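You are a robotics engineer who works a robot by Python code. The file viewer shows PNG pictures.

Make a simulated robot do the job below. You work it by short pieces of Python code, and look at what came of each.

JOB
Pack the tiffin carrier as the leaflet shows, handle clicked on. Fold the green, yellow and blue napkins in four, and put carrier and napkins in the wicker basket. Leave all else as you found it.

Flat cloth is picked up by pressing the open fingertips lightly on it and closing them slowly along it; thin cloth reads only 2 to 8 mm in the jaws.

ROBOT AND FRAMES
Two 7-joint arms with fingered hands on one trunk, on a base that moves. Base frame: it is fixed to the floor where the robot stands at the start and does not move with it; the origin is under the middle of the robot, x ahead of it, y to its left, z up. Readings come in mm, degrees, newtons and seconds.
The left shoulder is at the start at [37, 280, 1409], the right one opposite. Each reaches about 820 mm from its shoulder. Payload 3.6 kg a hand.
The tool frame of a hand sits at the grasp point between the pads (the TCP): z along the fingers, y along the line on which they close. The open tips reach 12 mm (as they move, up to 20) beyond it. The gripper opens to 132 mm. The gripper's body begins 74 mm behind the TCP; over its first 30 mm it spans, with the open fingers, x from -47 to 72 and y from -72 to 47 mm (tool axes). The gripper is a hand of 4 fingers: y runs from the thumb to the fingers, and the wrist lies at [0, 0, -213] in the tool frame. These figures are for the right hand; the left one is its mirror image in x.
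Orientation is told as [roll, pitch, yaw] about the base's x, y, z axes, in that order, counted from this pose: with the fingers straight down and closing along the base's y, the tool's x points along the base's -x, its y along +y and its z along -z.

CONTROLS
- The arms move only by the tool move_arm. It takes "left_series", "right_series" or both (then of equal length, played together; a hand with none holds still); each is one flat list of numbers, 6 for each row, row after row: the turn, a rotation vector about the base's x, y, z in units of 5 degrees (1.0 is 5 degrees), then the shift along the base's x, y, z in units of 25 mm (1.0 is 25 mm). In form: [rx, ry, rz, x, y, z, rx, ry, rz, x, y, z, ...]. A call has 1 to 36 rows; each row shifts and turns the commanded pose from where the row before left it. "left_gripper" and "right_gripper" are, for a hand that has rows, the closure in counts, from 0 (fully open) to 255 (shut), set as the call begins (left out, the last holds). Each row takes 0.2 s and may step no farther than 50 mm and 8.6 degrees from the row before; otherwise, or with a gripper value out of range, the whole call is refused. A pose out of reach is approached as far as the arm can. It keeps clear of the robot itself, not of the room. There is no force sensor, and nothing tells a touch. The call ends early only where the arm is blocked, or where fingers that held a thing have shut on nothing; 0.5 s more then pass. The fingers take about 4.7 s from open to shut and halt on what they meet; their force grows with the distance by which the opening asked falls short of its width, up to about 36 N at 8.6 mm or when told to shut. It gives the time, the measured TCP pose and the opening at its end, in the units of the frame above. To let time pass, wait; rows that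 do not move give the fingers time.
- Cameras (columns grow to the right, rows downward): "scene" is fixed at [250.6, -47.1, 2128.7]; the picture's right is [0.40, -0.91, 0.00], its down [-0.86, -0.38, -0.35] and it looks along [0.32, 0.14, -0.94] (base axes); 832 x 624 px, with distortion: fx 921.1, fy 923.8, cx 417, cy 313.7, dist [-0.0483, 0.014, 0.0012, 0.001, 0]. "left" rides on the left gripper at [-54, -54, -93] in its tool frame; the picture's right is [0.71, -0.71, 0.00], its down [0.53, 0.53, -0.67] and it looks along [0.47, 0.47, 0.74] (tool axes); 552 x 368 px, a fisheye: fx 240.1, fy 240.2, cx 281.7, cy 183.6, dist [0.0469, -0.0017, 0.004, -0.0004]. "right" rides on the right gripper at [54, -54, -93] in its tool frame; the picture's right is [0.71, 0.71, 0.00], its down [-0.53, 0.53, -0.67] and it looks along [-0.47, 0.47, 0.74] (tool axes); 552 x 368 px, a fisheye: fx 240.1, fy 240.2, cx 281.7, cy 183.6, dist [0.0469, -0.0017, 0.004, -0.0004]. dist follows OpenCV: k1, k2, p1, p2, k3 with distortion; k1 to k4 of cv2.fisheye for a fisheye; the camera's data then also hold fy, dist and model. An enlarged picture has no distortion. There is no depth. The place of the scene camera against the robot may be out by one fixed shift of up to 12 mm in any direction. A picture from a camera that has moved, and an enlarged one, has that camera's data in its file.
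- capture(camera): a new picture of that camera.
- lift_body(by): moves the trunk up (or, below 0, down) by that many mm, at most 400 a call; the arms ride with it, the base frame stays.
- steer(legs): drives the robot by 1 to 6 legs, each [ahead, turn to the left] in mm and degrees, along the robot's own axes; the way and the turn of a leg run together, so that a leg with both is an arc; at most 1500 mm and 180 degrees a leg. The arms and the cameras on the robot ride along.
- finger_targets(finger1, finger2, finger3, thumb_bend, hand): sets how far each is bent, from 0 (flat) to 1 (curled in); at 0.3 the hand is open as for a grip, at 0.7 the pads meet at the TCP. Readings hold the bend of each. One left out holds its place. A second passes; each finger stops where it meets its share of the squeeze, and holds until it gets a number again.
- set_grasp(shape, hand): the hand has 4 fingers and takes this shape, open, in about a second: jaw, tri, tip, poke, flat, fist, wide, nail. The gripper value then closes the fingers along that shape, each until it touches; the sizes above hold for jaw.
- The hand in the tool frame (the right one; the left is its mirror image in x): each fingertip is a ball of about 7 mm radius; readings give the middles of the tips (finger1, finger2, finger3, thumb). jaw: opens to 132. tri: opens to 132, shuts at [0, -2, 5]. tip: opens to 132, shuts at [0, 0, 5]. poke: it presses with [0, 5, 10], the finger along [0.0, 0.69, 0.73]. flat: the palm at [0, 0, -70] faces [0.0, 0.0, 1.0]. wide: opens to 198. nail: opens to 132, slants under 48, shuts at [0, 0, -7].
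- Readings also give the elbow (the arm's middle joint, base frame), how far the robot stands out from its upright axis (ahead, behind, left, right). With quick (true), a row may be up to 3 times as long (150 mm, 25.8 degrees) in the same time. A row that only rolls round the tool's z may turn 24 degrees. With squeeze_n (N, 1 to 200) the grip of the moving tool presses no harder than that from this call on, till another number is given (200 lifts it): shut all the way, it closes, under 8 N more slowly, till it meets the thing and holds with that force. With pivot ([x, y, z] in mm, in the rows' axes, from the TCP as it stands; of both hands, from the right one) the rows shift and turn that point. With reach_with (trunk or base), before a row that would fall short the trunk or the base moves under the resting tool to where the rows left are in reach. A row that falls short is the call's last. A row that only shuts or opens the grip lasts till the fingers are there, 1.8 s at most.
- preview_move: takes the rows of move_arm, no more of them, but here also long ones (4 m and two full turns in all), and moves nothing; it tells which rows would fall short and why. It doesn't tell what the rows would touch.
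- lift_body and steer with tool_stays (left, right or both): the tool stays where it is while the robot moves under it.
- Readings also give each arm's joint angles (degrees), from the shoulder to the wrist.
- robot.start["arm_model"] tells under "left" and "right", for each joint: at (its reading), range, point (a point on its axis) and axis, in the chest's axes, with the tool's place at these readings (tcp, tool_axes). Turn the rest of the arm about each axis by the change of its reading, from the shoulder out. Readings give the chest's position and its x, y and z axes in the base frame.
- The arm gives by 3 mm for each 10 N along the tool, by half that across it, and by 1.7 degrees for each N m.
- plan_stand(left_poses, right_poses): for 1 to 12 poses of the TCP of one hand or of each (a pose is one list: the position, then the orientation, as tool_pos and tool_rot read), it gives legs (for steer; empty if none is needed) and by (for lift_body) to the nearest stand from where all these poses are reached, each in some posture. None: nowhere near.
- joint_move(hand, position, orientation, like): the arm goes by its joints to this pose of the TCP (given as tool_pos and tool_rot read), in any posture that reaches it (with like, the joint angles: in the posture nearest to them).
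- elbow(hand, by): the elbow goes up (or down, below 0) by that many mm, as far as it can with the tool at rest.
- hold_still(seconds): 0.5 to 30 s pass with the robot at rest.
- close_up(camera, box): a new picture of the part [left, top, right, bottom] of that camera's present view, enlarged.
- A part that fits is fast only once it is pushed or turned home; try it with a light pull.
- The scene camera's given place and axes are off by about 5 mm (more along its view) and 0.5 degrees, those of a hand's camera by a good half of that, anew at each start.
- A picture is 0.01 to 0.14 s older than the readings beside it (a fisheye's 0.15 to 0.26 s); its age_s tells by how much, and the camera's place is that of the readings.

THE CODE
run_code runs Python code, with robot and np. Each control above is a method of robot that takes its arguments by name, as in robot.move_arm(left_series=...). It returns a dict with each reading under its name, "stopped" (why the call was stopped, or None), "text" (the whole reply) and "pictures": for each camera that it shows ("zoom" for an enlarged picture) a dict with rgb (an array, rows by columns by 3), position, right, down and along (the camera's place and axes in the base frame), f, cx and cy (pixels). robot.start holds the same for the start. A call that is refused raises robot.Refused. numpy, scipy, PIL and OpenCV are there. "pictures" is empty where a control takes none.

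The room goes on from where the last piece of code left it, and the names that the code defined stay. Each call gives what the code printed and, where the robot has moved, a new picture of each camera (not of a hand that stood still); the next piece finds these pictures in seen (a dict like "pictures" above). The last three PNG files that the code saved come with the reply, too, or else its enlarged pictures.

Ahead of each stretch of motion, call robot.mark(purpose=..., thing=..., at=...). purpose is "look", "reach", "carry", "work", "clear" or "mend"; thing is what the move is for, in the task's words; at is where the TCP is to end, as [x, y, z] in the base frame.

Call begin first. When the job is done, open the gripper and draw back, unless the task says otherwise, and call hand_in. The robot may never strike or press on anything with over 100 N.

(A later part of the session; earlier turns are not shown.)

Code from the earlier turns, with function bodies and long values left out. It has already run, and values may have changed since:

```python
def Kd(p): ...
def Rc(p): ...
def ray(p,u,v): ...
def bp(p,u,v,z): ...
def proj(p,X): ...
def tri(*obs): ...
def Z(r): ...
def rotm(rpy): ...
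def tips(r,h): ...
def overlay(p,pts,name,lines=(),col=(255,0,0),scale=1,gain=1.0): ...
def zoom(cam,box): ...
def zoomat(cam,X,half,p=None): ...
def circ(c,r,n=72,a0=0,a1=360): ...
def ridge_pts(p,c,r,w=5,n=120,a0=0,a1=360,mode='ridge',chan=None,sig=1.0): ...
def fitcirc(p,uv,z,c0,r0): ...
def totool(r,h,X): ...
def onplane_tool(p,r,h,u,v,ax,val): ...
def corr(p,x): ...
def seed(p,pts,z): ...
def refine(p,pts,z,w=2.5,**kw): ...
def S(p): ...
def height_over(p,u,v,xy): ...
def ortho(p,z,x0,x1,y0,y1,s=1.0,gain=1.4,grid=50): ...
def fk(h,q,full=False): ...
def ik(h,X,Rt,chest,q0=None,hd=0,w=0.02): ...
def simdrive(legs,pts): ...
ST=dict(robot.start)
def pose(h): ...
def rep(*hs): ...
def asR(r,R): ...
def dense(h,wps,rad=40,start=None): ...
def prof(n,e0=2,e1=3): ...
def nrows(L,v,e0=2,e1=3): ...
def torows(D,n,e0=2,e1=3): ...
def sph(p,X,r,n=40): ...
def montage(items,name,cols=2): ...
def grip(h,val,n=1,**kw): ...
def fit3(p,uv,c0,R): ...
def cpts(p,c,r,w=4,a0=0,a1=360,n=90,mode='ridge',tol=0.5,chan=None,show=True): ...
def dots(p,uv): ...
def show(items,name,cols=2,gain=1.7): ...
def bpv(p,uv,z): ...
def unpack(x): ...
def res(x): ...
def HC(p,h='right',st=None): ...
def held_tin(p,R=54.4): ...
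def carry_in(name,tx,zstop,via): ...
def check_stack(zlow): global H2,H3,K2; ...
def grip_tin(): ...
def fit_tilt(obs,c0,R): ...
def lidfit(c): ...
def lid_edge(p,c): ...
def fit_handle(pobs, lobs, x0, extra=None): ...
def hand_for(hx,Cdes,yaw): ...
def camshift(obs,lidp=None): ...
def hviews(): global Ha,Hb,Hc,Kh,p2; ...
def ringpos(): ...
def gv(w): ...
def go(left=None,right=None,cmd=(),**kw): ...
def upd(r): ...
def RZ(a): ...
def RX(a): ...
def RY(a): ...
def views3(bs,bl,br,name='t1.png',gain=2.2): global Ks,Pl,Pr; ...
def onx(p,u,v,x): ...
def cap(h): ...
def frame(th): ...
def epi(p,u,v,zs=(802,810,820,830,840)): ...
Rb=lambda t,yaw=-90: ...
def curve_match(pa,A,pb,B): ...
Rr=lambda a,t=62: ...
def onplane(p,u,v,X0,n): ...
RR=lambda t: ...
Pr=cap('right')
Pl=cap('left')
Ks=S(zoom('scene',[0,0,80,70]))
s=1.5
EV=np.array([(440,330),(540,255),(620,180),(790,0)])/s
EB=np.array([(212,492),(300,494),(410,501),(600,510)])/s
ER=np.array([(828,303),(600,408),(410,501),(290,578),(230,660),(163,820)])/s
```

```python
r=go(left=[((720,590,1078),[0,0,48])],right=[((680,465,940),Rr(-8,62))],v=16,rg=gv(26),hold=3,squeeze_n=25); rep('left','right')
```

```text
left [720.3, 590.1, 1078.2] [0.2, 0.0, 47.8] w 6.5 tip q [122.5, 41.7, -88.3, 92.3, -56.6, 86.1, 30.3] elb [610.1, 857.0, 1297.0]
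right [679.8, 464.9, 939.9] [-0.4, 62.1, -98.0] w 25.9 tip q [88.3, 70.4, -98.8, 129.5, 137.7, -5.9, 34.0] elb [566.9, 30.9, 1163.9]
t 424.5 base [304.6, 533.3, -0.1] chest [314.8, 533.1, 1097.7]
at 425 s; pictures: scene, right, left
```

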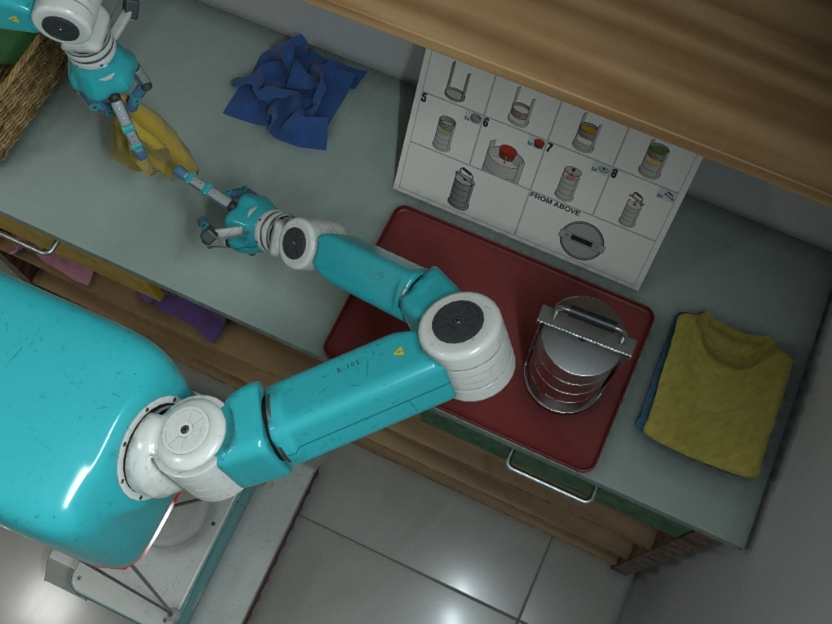

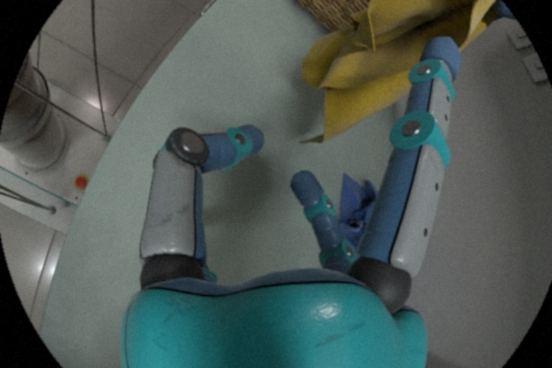

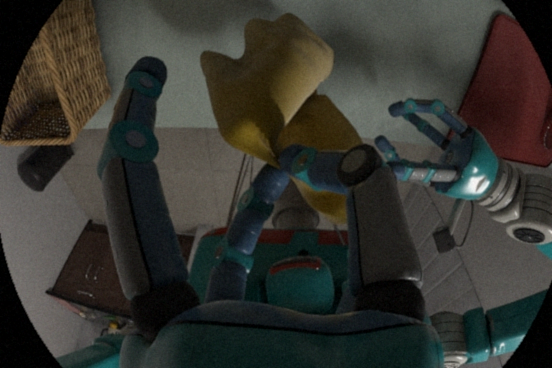

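```python
views3([130,130,220,210],[260,40,380,160],[260,10,400,140])
```

```text
at 425 s; pictures: t1.png, t2.png, t3.png
```

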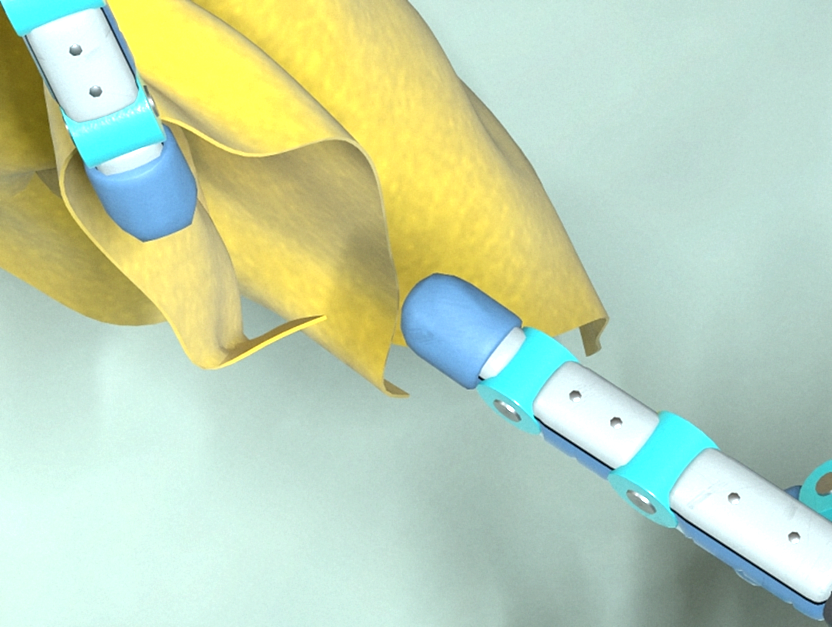

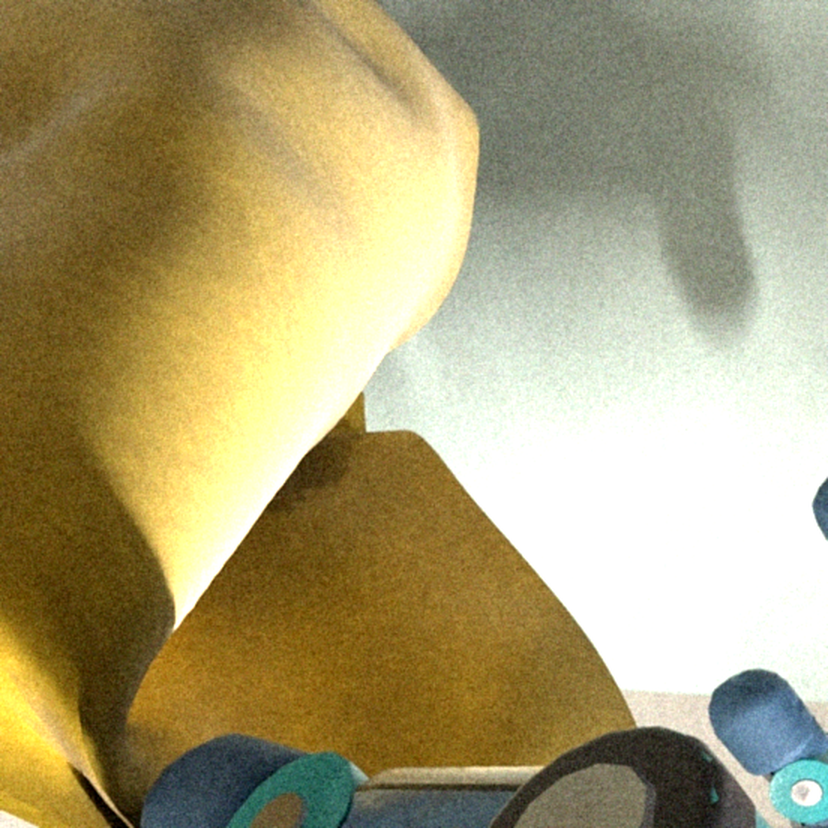

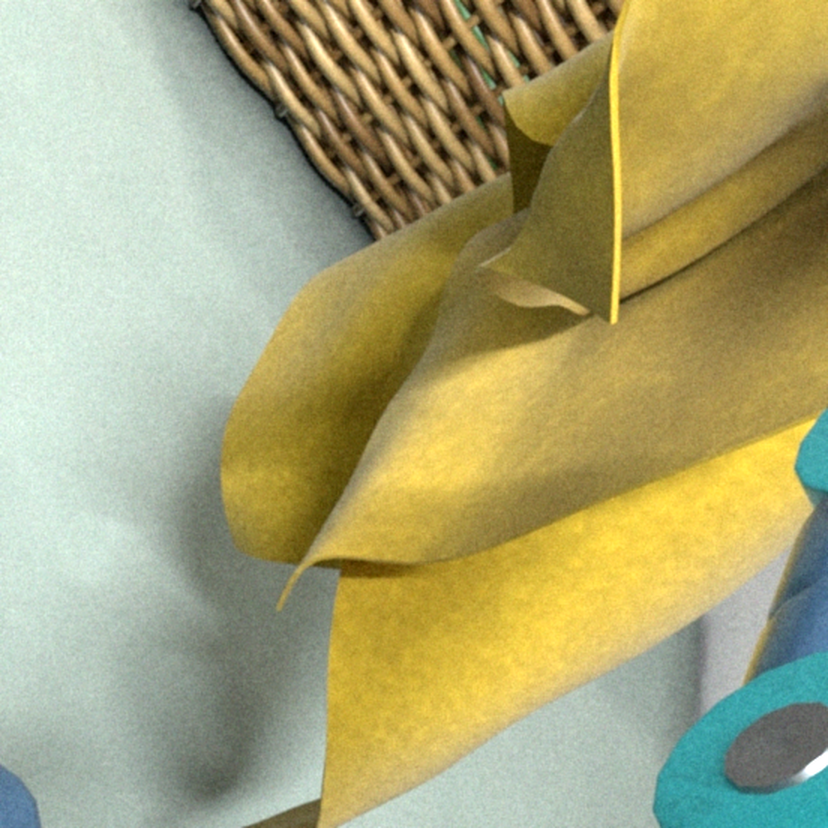

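```python
s=1.5
t_=tri((Ks,409,396),(Pr,279/s,609/s)); print('tip',t_)
print('kink1',tri((Ks,385,388),(Pr,310/s,561/s)))
EV=np.array([(310,561),(420,565),(520,535),(650,480),(810,420),(1000,340)])/s
for t in curve_match(Ks,[(392,345),(398,290),(385,210),(360,145)],Pr,EV): print('v',t)
print('other corner',tri((Ks,326,318),(Pr,612/s,322/s)))
print('C3',tri((Ks,590,356),(HC(seen['right']),300,142)))
for t in (75,85):
  for a in (-10,0):
    q=ik('right',np.array([708,558,928.]),Rr(a,t),np.array([314.5,533,1099]),q0=np.array(ST['right_joint angles'])); print(a,t,np.round(q[0]),q[1],q[2][3])
```

```text
tip (array([706.2, 551.6, 917.2]), [1.9, 1.9])
kink1 (array([701.5, 550.9, 928.5]), [2.0, 2.0])
v (array([705.4, 544.9, 945.4]), [0.0, 0.0])
v (array([701.3, 530.3, 983.2]), [0.0, 0.0])
v (array([ 702.6,  525.3, 1013. ]), [0.3, 0.3])
v (array([ 712.3,  536.7, 1012. ]), [0.9, 0.9])
other corner (array([689.1, 539.1, 984.9]), [1.5, 1.5])
C3 (array([757. , 560.8, 842.9]), [2.5, 2.5])
-10 75 [ 72.  51. -88. 118. 133.   4.  32.] 0.00842006089946234 [ 614.6   87.4 1076. ]
0 75 [ 64.  49. -76. 110. 142. -16.  18.] 0.016429316062146267 [ 606.9   87.1 1040.1]
-10 85 [ 50.  46. -68. 115. 133.  -5.  19.] 0.024189088385273366 [574.   78.1 977.2]
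0 85 [ 50.  44. -65. 107. 147. -21.   5.] 0.021191127173899565 [579.5  87.9 974.1]
at 425 s; pictures: none, as the robot has not moved
```

```python
Rg=Rr(-8,72)@RZ(28)
G=np.array([706,561,936.])-Rg[:,2]*4.5; print(G)
robot.mark(purpose='reach',thing='yellow napkin (corner)',at=G.round().tolist())
r=go(right=[(G+[-5,-34,0],Rg)],v=18); rep('right')
views3([130,130,220,210],[260,40,380,160],[225,70,365,200])
```

```text
[705.4 556.8 937.4]
right [700.4, 522.5, 936.7] [-54.8, 57.4, -157.4] w 25.9 tip q [75.9, 59.3, -87.4, 122.3, 149.2, -1.4, 45.5] elb [597.1, 57.9, 1098.0]
t 426.9 base [304.6, 533.3, -0.1] chest [314.9, 533.0, 1097.7]
at 427 s; pictures: scene, right, t1.png, t2.png, t3.png
```

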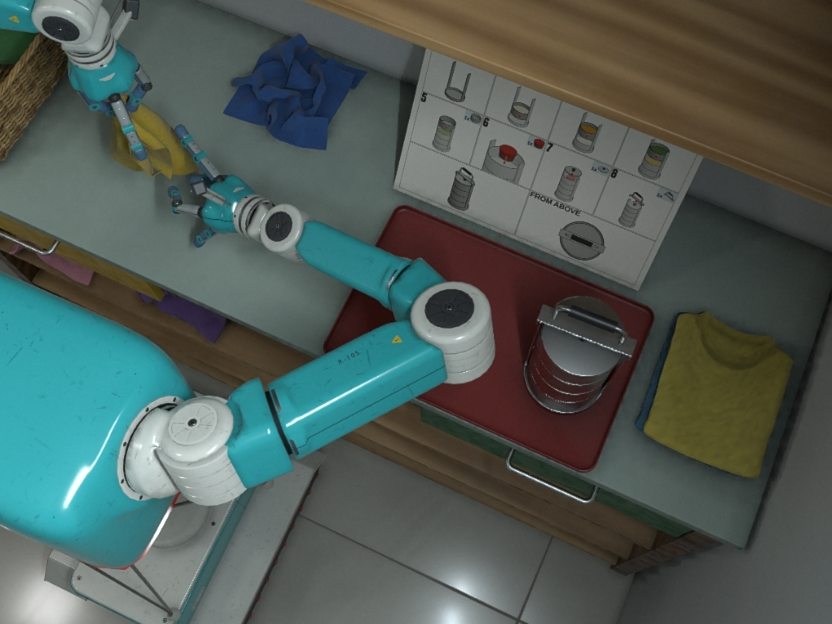

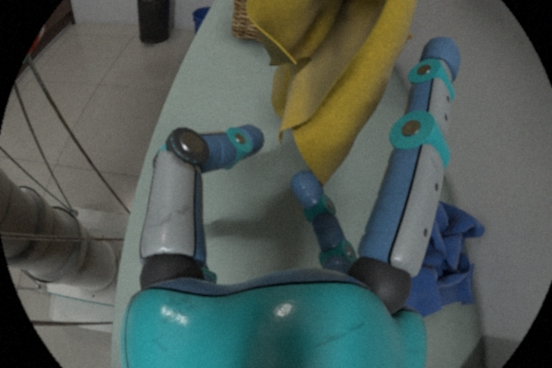

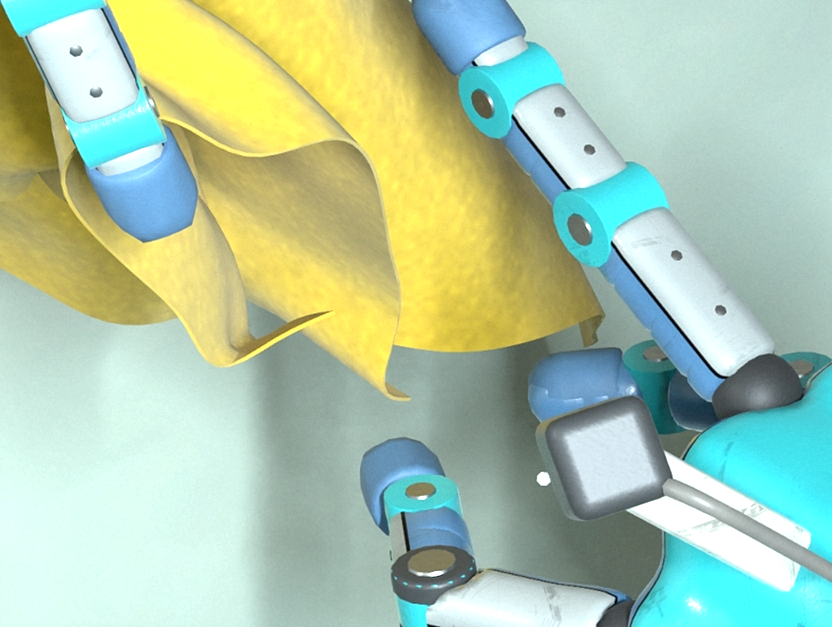

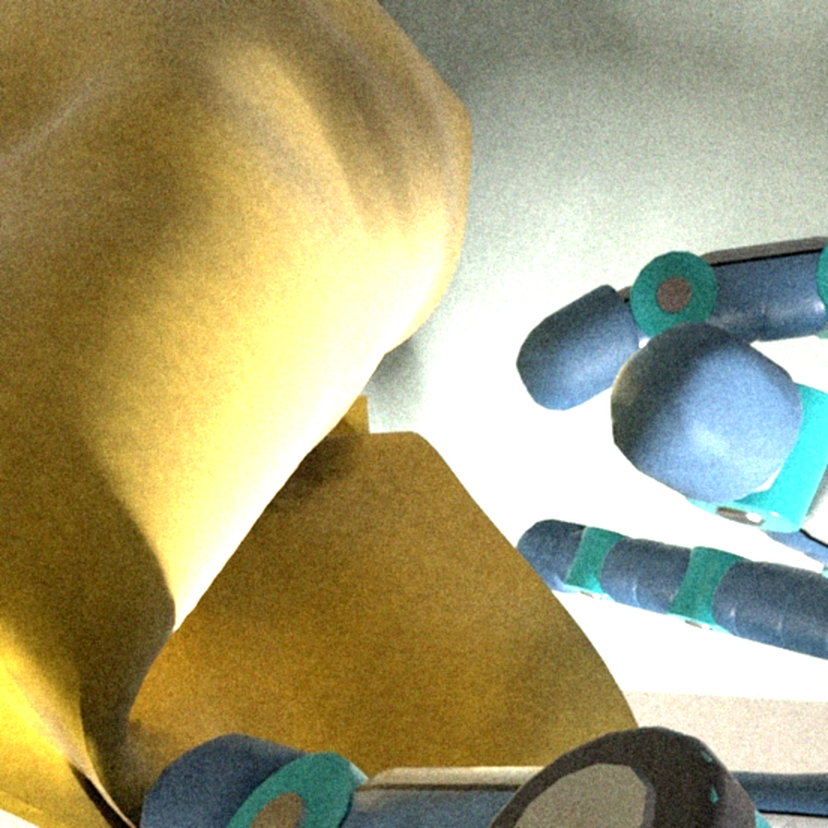

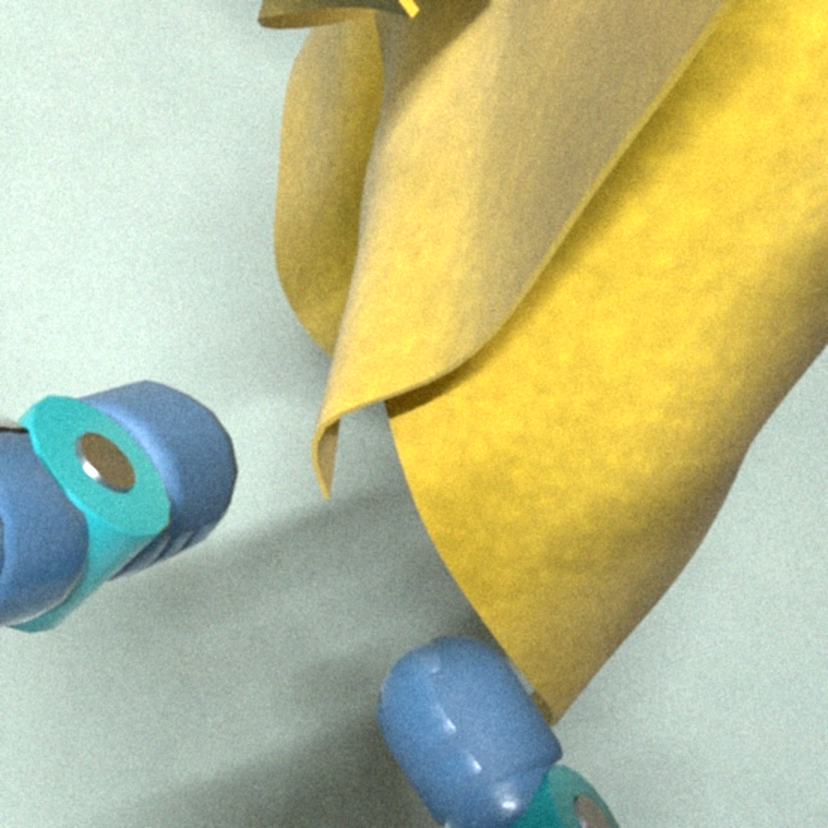

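```python
t_=tri((Ks,411,399),(Pl,367/s,395/s),(Pr,328/s,497/s)); print('tip',t_, tri((Ks,411,399),(Pr,328/s,497/s)))
G=t_[0]+np.array([0,9,18.])-Rg[:,2]*4.5; print(G)
r=go(right=[(G,Rg)],v=11); rep('right')
Pr=HC(zoom('right',[225,70,365,200])); overlay(Pr,[],'t1.png',gain=2.2,scale=1.5)
r=grip('right',255,squeeze_n=25); rep('right')
Pr=HC(zoom('right',[225,70,365,200])); overlay(Pr,[],'t2.png',gain=2.2,scale=1.5)
Ks=S(zoom('scene',[130,130,220,210])); overlay(Ks,[],'t3.png',gain=2)
```

```text
tip (array([707. , 551.8, 917.9]), [1.9, 2.1, 3.6]) (array([699.4, 540. , 937.2]), [0.6, 0.6])
[706.4 556.6 937.3]
right [706.9, 557.3, 937.5] [-55.8, 57.2, -158.3] w 25.9 tip q [79.6, 52.9, -89.7, 119.0, 150.1, 2.0, 47.4] elb [620.0, 89.9, 1099.9]
t 428.4 base [304.6, 533.3, -0.1] chest [314.9, 533.1, 1097.7]
right [707.0, 557.3, 937.5] [-55.8, 57.2, -158.4] w 0.0 tip q [79.6, 52.9, -89.7, 119.0, 150.1, 2.1, 47.4] elb [620.0, 89.9, 1099.9]
t 430.8 base [304.6, 533.3, -0.1] chest [314.9, 533.1, 1097.7]
at 431 s; pictures: scene, right, t1.png, t2.png, t3.png
```

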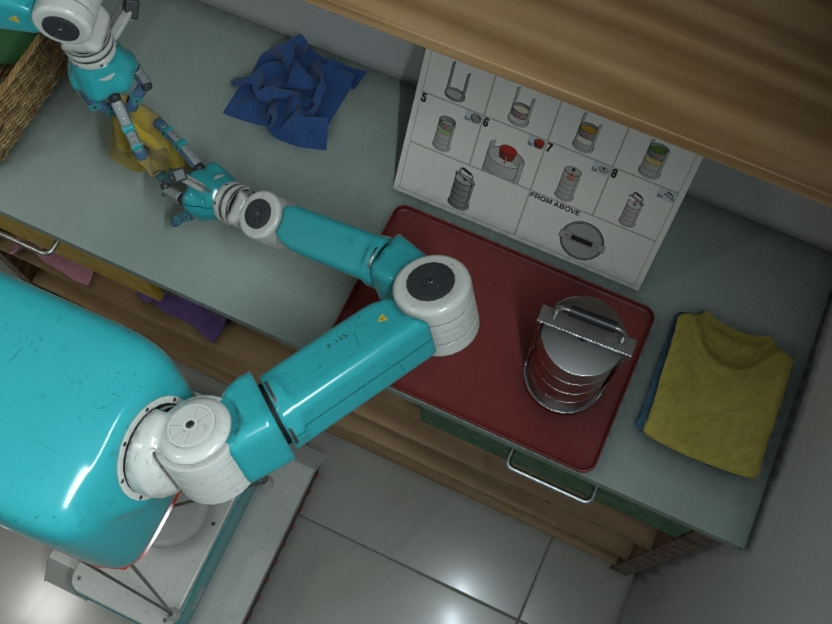

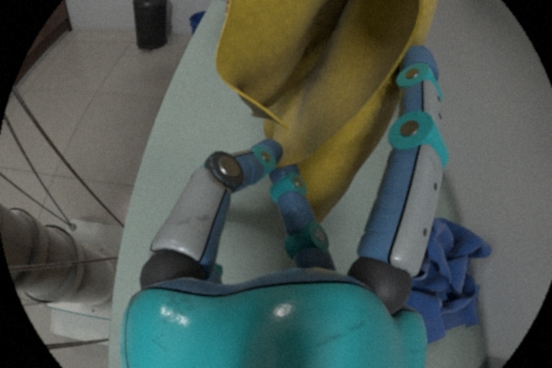

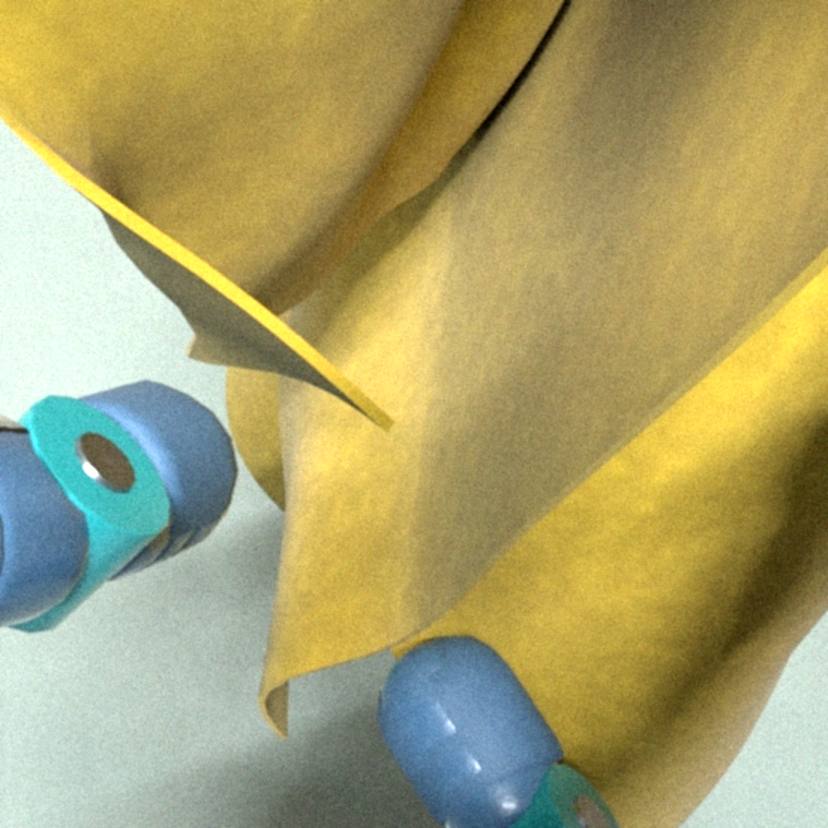

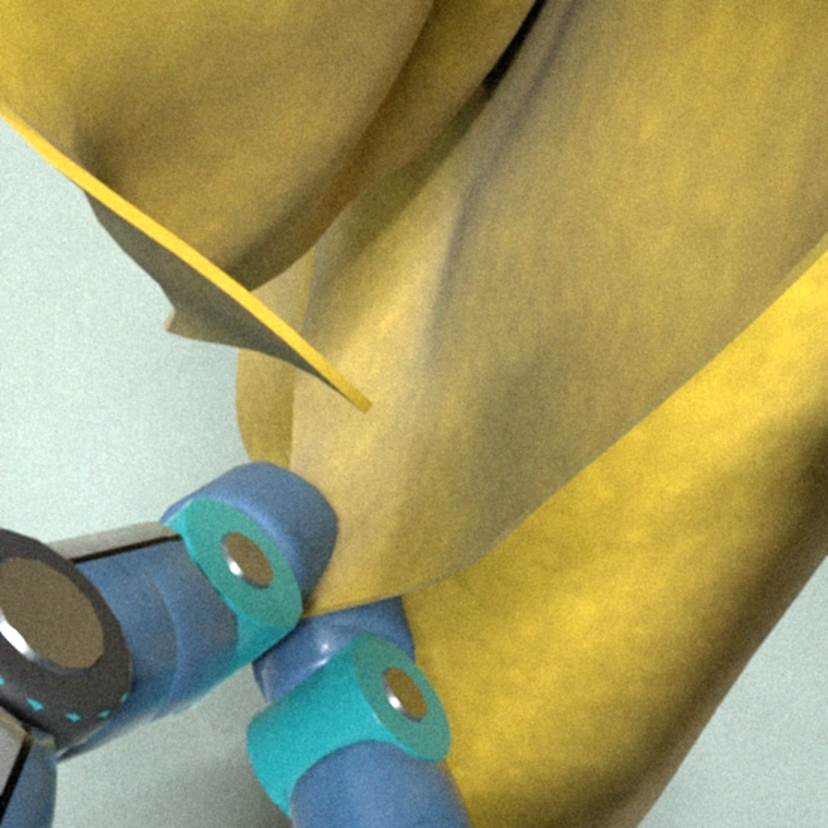

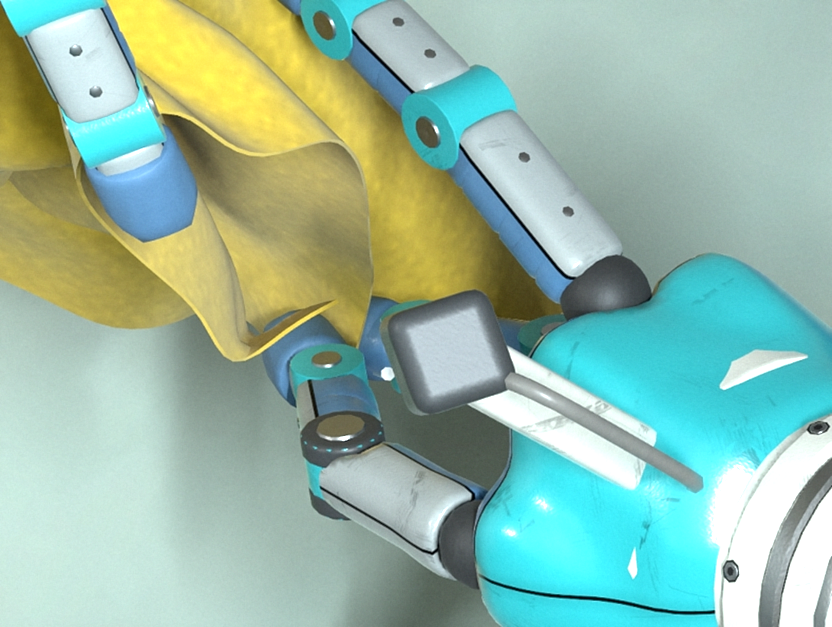

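```python
Rl=lambda a,t=62: RZ(a)@RX(-t)@rotm([0,0,90])
robot.mark(purpose='carry',thing='yellow napkin (hang it by a corner)',at=[705,470,1178])
r=go(left=[((718,650,1025),[0,0,65])],right=[((705,528,975),Rr(-5,42))],v=20,squeeze_n=25); rep('left','right')
r=grip('left',gv(32),n=2); rep('left')
Lp=[((710,700,1020),Rl(0,20)),((680,660,950),Rl(6,62))]
Rp=[((705,480,1080),Rr(0,10)),((705,470,1178),Rr(0,0))]
r=go(left=Lp,right=Rp,v=22,hold=3,squeeze_n=25); rep('left','right')
```

```text
left [717.8, 650.1, 1025.0] [-0.3, -0.1, 65.0] w 6.5 tip q [119.2, 51.4, -94.2, 105.0, -61.1, 78.3, 46.6] elb [600.9, 912.2, 1282.9]
right [704.2, 528.3, 975.8] [0.1, 41.8, -95.2] w 0.0 tip q [121.2, 50.9, -113.7, 117.7, 134.7, -16.6, 61.7] elb [601.1, 154.1, 1284.0]
t 434.6 base [304.6, 533.3, -0.1] chest [314.7, 533.1, 1096.7]
left [717.9, 649.8, 1025.3] [-0.3, -0.1, 65.0] w 33.6 tip q [119.2, 51.4, -94.1, 105.0, -61.0, 78.3, 46.6] elb [601.1, 911.9, 1283.9]
t 436.0 base [304.6, 533.3, -0.1] chest [314.9, 533.0, 1096.6]
left [679.2, 660.1, 950.4] [0.3, 62.1, 96.2] w 33.1 tip q [72.5, 81.1, -81.0, 128.6, -38.4, 21.6, 25.5] elb [512.0, 1079.9, 1138.9]
right [705.0, 470.6, 1177.8] [-0.2, 0.2, -90.0] w 0.0 tip q [143.6, 41.7, -105.4, 82.8, 143.8, -88.4, 59.1] elb [541.0, 231.0, 1376.0]
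t 440.7 base [304.6, 533.3, -0.1] chest [314.5, 533.2, 1097.6]
at 441 s; pictures: scene, right, left
```

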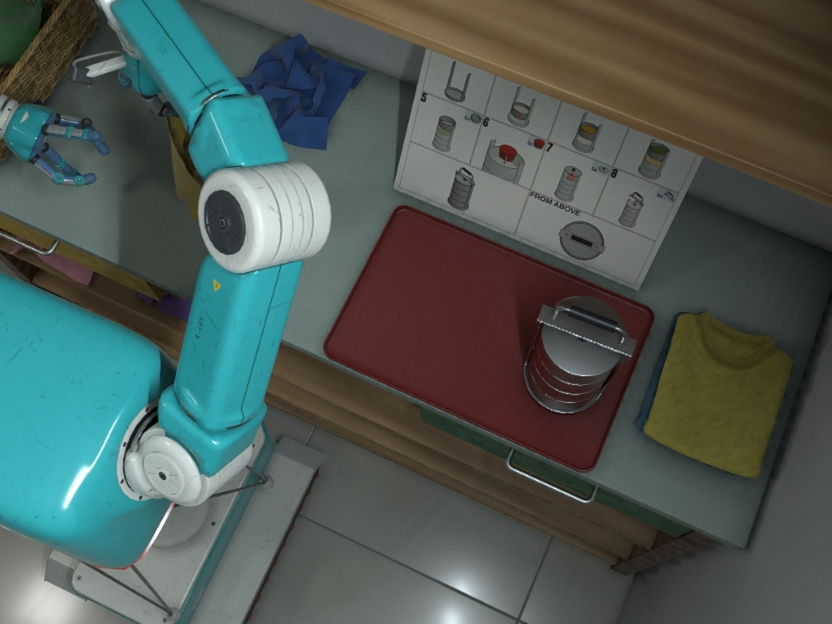

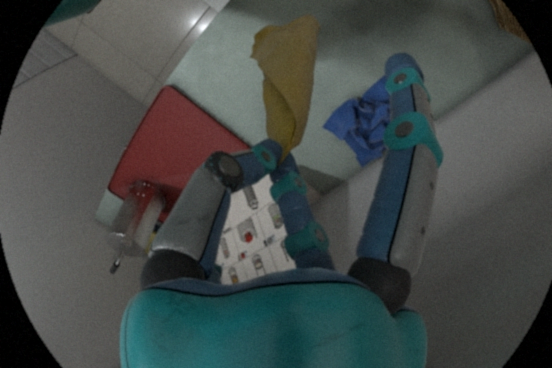

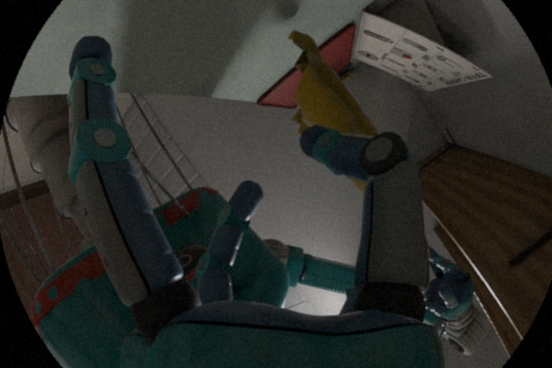

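```python
views3([100,120,300,290],[100,0,380,240],[180,0,400,220])
```

```text
at 443 s; pictures: t1.png, t2.png, t3.png
```

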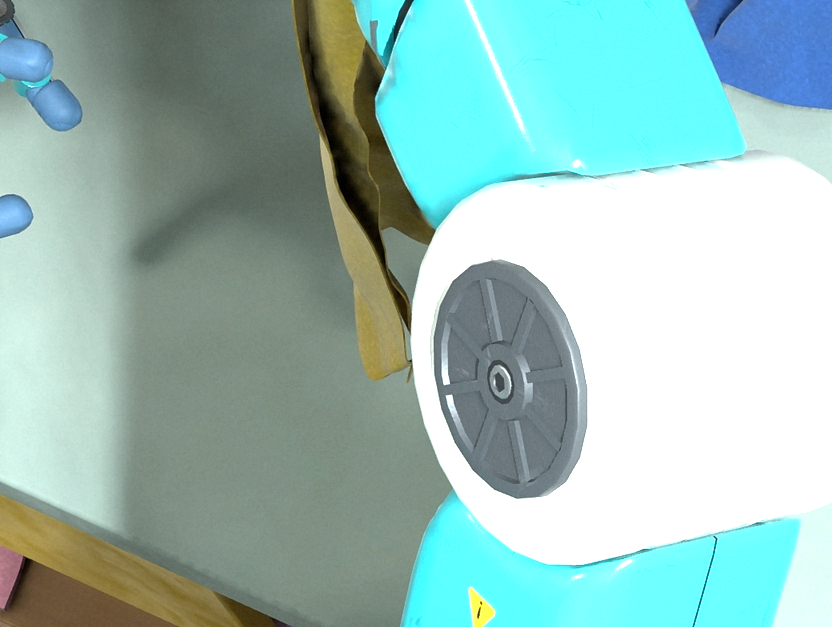

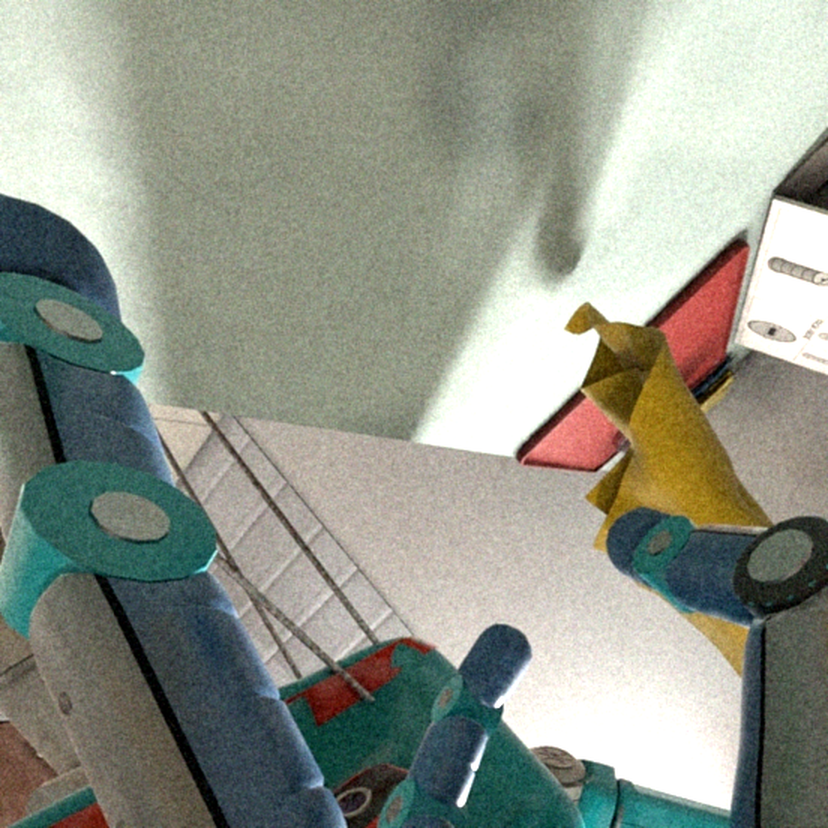

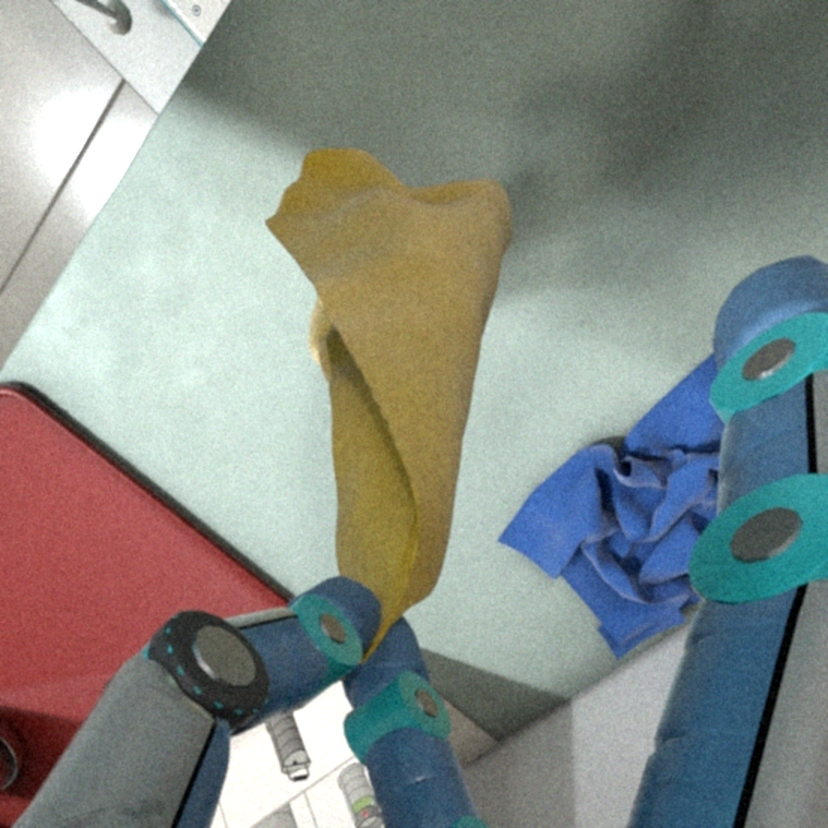

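```python
views3([165,170,225,230],[270,20,360,160],[230,5,330,105],gain=3)
```

```text
at 446 s; pictures: t1.png, t2.png, t3.png
```

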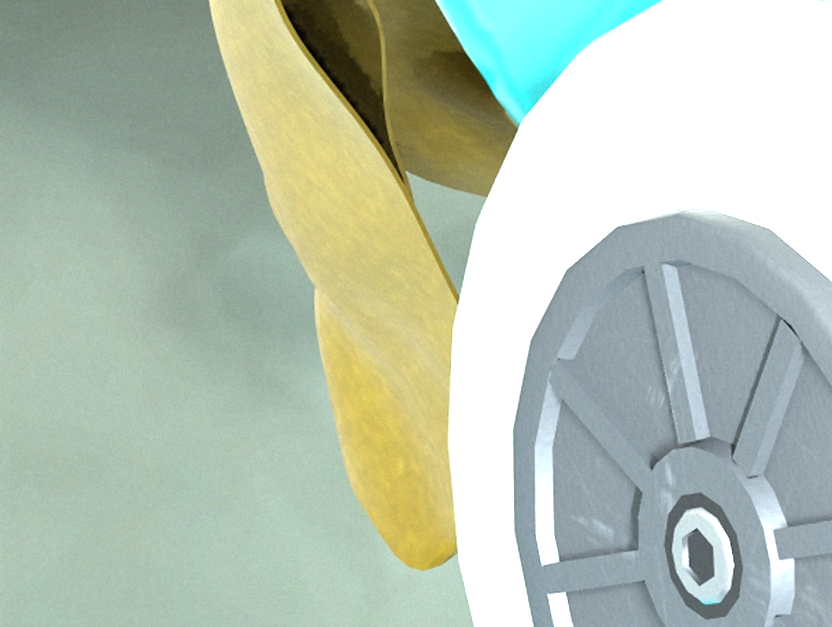

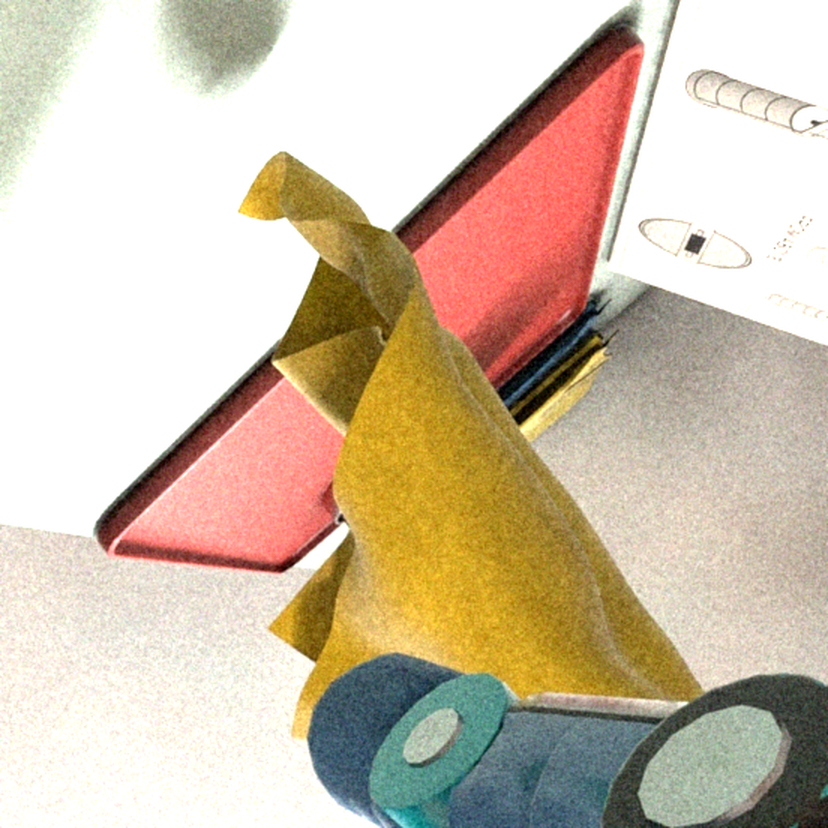

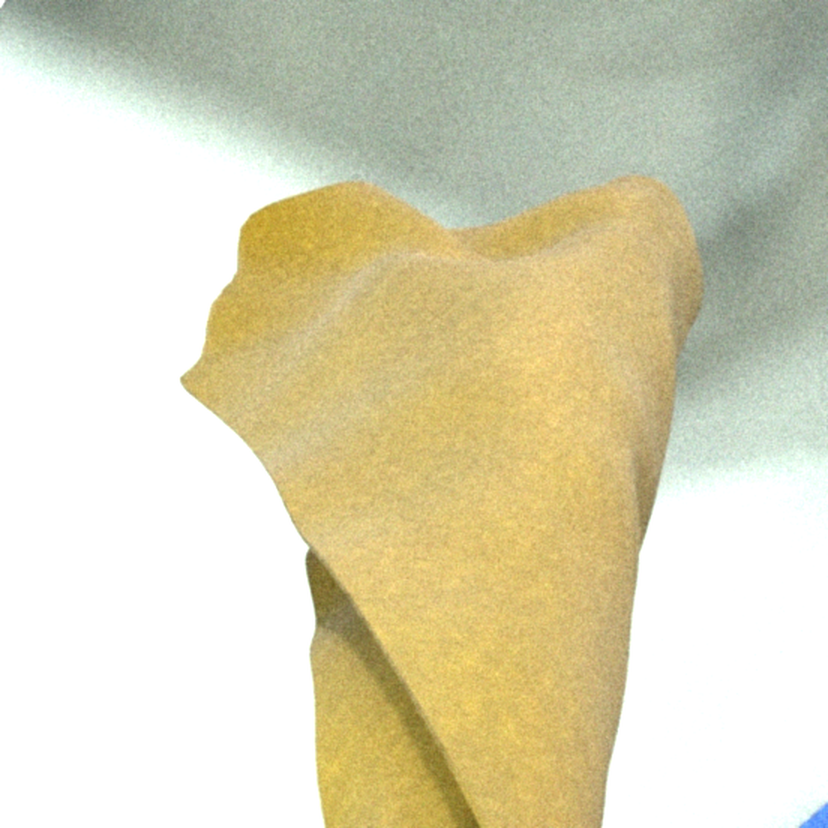

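```python
s=1.5
for uv in [(292,737),(270,628),(240,211),(273,360)]: print(uv,tri((Pr,181/s,379/s),(Pl,uv[0]/s,uv[1]/s)))
print(tri((Pr,243/s,225/s),(Pl,343/s,575/s)),tri((Pr,650/s,180/s),(Pl,417/s,290/s)))
print([np.round(bp(Pr,u_/s,v_/s,z)) for u_,v_,z in [(181,379,935),(260,455,965),(310,545,1000),(400,680,1050)]])
print(ST["right joints allow a turn about the tool's z of"])
```

```text
(292, 737) (array([649.8, 453.2, 936.6]), [3.3, 3.3])
(270, 628) (array([656. , 445.9, 908.5]), [2.8, 2.8])
(240, 211) (array([686.1, 426. , 816.1]), [31.9, 31.9])
(273, 360) (array([677.8, 432.7, 852.1]), [24.0, 24.0])
(array([666.1, 474. , 913.6]), [20.5, 20.5]) (array([717.7, 538.8, 889.1]), [17.3, 17.3])
[array([653., 452., 935.]), array([671., 459., 965.]), array([ 683.,  463., 1000.]), array([ 698.,  470., 1050.])]
[130.0, -250.0]
at 446 s; pictures: none, as the robot has not moved
```

```python
robot.mark(purpose='reach',thing='yellow napkin (second corner)',at=[712,530,945])
r=go(right=[((700,475,1178),[0,0,-150]),((695,480,1178),[0,0,-203])],left=[((685,640,955),Rl(6,66))],v=15,hold=3,squeeze_n=25); rep('left','right')
```

```text
left [686.8, 640.6, 954.1] [0.7, 66.2, 96.6] w 33.1 tip q [68.9, 77.2, -77.3, 126.8, -35.8, 19.8, 22.6] elb [524.1, 1074.0, 1120.9]
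right [694.9, 479.7, 1178.7] [-0.1, -0.3, 156.9] w 0.0 tip q [149.2, 39.4, -112.7, 83.6, 150.2, -85.1, 169.1] elb [521.1, 247.0, 1393.0]
t 455.0 base [304.6, 533.3, -0.1] chest [314.6, 533.2, 1097.8]
at 455 s; pictures: scene, right, left
```

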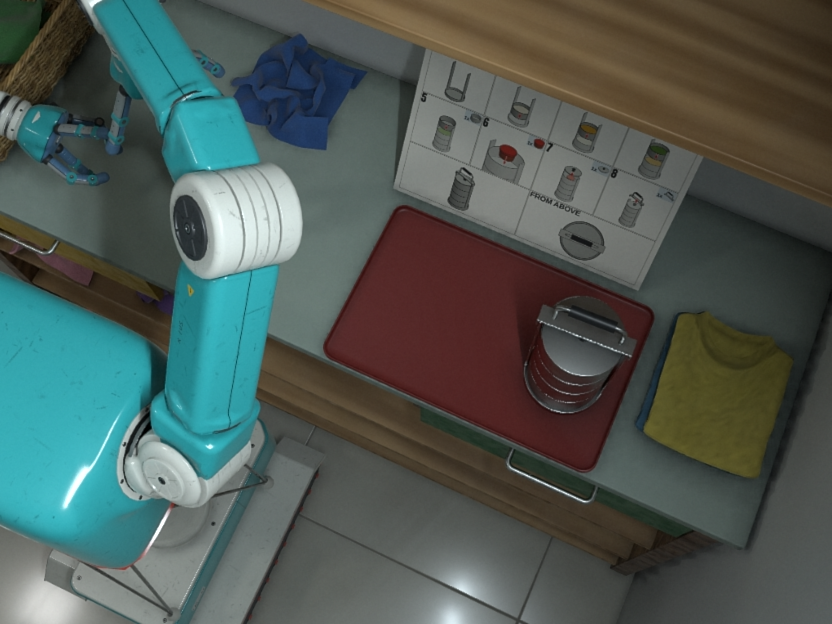

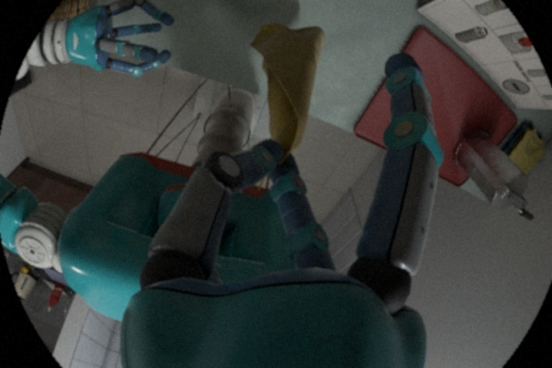

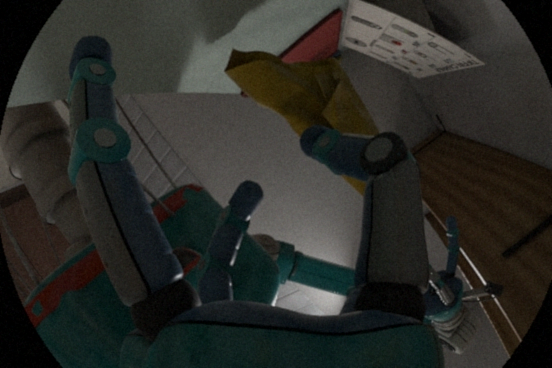

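```python
views3([110,110,230,230],[230,10,400,190],[220,0,340,120],gain=2.8)
```

```text
at 457 s; pictures: t1.png, t2.png, t3.png
```

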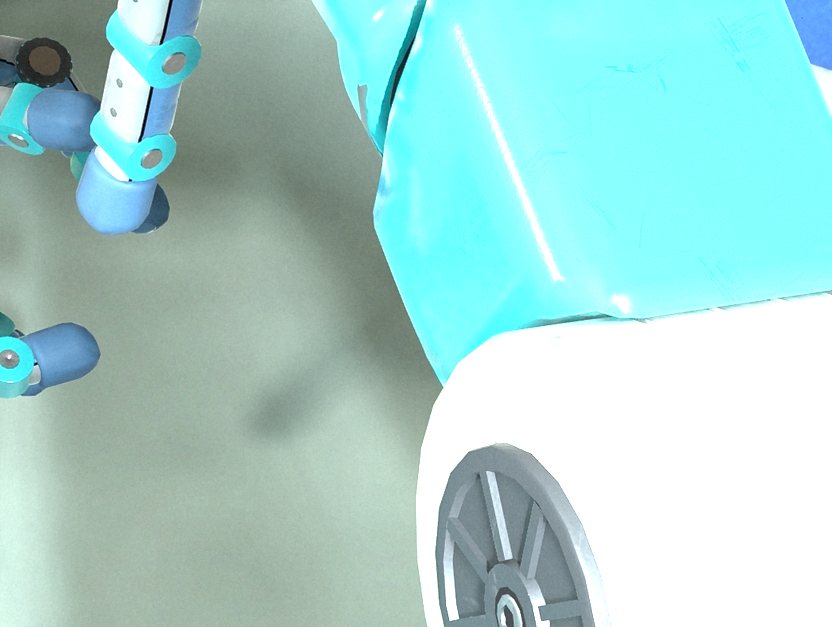

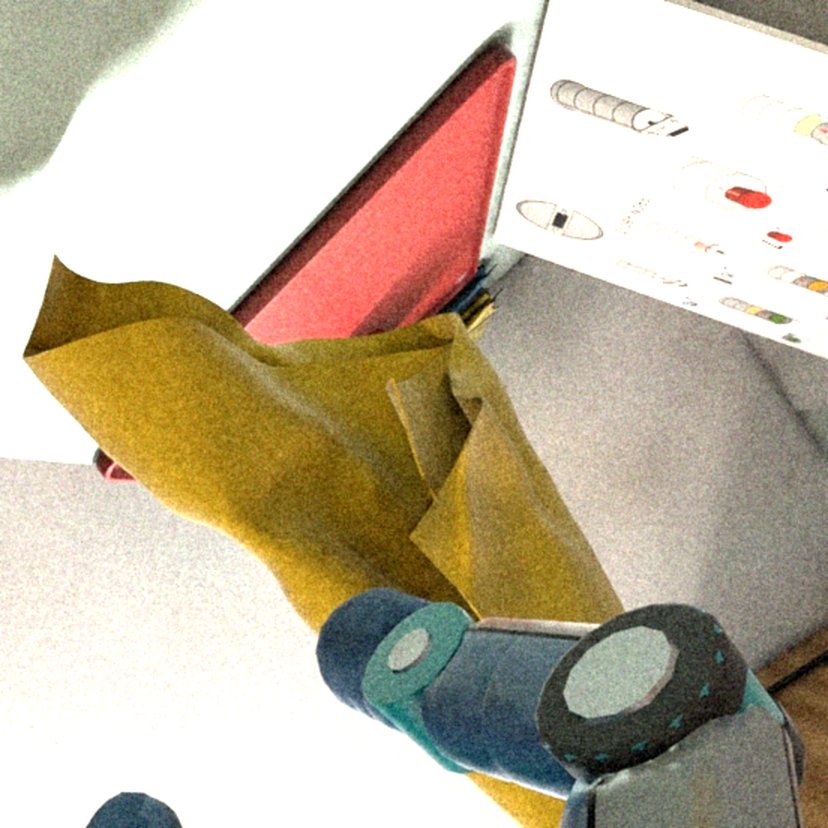

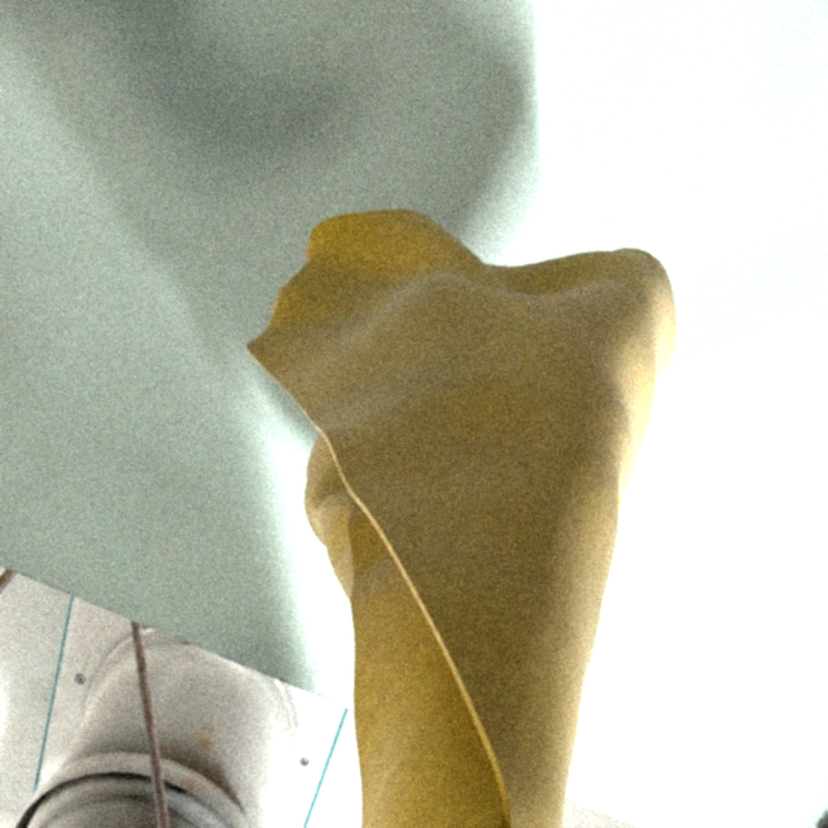

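```python
s=1.5
print('outer',tri((Pr,248/s,346/s),(Pl,410/s,537/s)),'inner?',tri((Pr,248/s,346/s),(Pl,390/s,381/s)))
EA=np.array([(410,537),(445,578),(478,617),(560,715)])/s
for t in curve_match(Pr,np.array([(285,388),(322,435),(350,492)])/s,Pl,EA): print('A',t)
EB=np.array([(410,537),(440,490),(470,430),(482,400),(452,385),(450,345)])/s
for t in curve_match(Pr,np.array([(268,328),(280,290),(305,265),(315,225)])/s,Pl,EB): print('B',t)
o=np.array(Pl['position']); d=ray(Pl,390/s,381/s) ; print(o,d)
for y in (545,530,515,500): print('inner',np.round(onplane(Pl,390/s,381/s,np.array([0,y,0.]),np.array([0,1.,0]))), np.round(onplane(Pl,432/s,495/s,np.array([0,y,0.]),np.array([0,1.,0]))))
```

```text
outer (array([708.7, 528.4, 947.4]), [5.6, 5.6]) inner? (array([715.1, 531.1, 919.2]), [17.2, 17.2])
A (array([ 713.5,  516.5, 1008.8]), [2.4, 2.4])
A (array([ 711.2,  507.5, 1011.8]), [4.2, 4.2])
A (array([ 707.9,  499.3, 1015. ]), [7.1, 7.1])
B (array([711. , 525.5, 946.9]), [3.1, 3.1])
B (array([715.3, 525.4, 945.9]), [0.0, 0.0])
B (array([721.2, 521.8, 944. ]), [0.1, 0.1])
B (array([728.5, 522. , 941.2]), [0.1, 0.1])
[729.  752.7 942.3] [ 0.  -1.  -0.1]
inner [732. 545. 918.] [725. 545. 942.]
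inner [732. 530. 916.] [724. 530. 942.]
inner [732. 515. 914.] [724. 515. 942.]
inner [732. 500. 912.] [724. 500. 942.]
at 457 s; pictures: none, as the robot has not moved
```

```python
robot.mark(purpose='look',thing='yellow napkin (second corner)',at=ST['right_tool_pos'])
r=upd(robot.elbow(hand='right',by=-130)); rep('right')
views3([130,130,230,220],[280,50,360,140],[235,15,305,85],gain=2.8)
```

```text
!! right hand out of reach, approached as far as the arm can: row 1
right [695.8, 479.7, 1178.5] [-0.1, -0.3, 156.9] w 0.0 tip q [147.6, 39.9, -110.0, 83.4, 148.2, -86.2, 170.7] elb [527.9, 242.8, 1387.1]
t 457.7 base [304.6, 533.3, -0.1] chest [314.9, 533.1, 1097.2]
at 458 s; pictures: scene, t1.png, t2.png, t3.png
```

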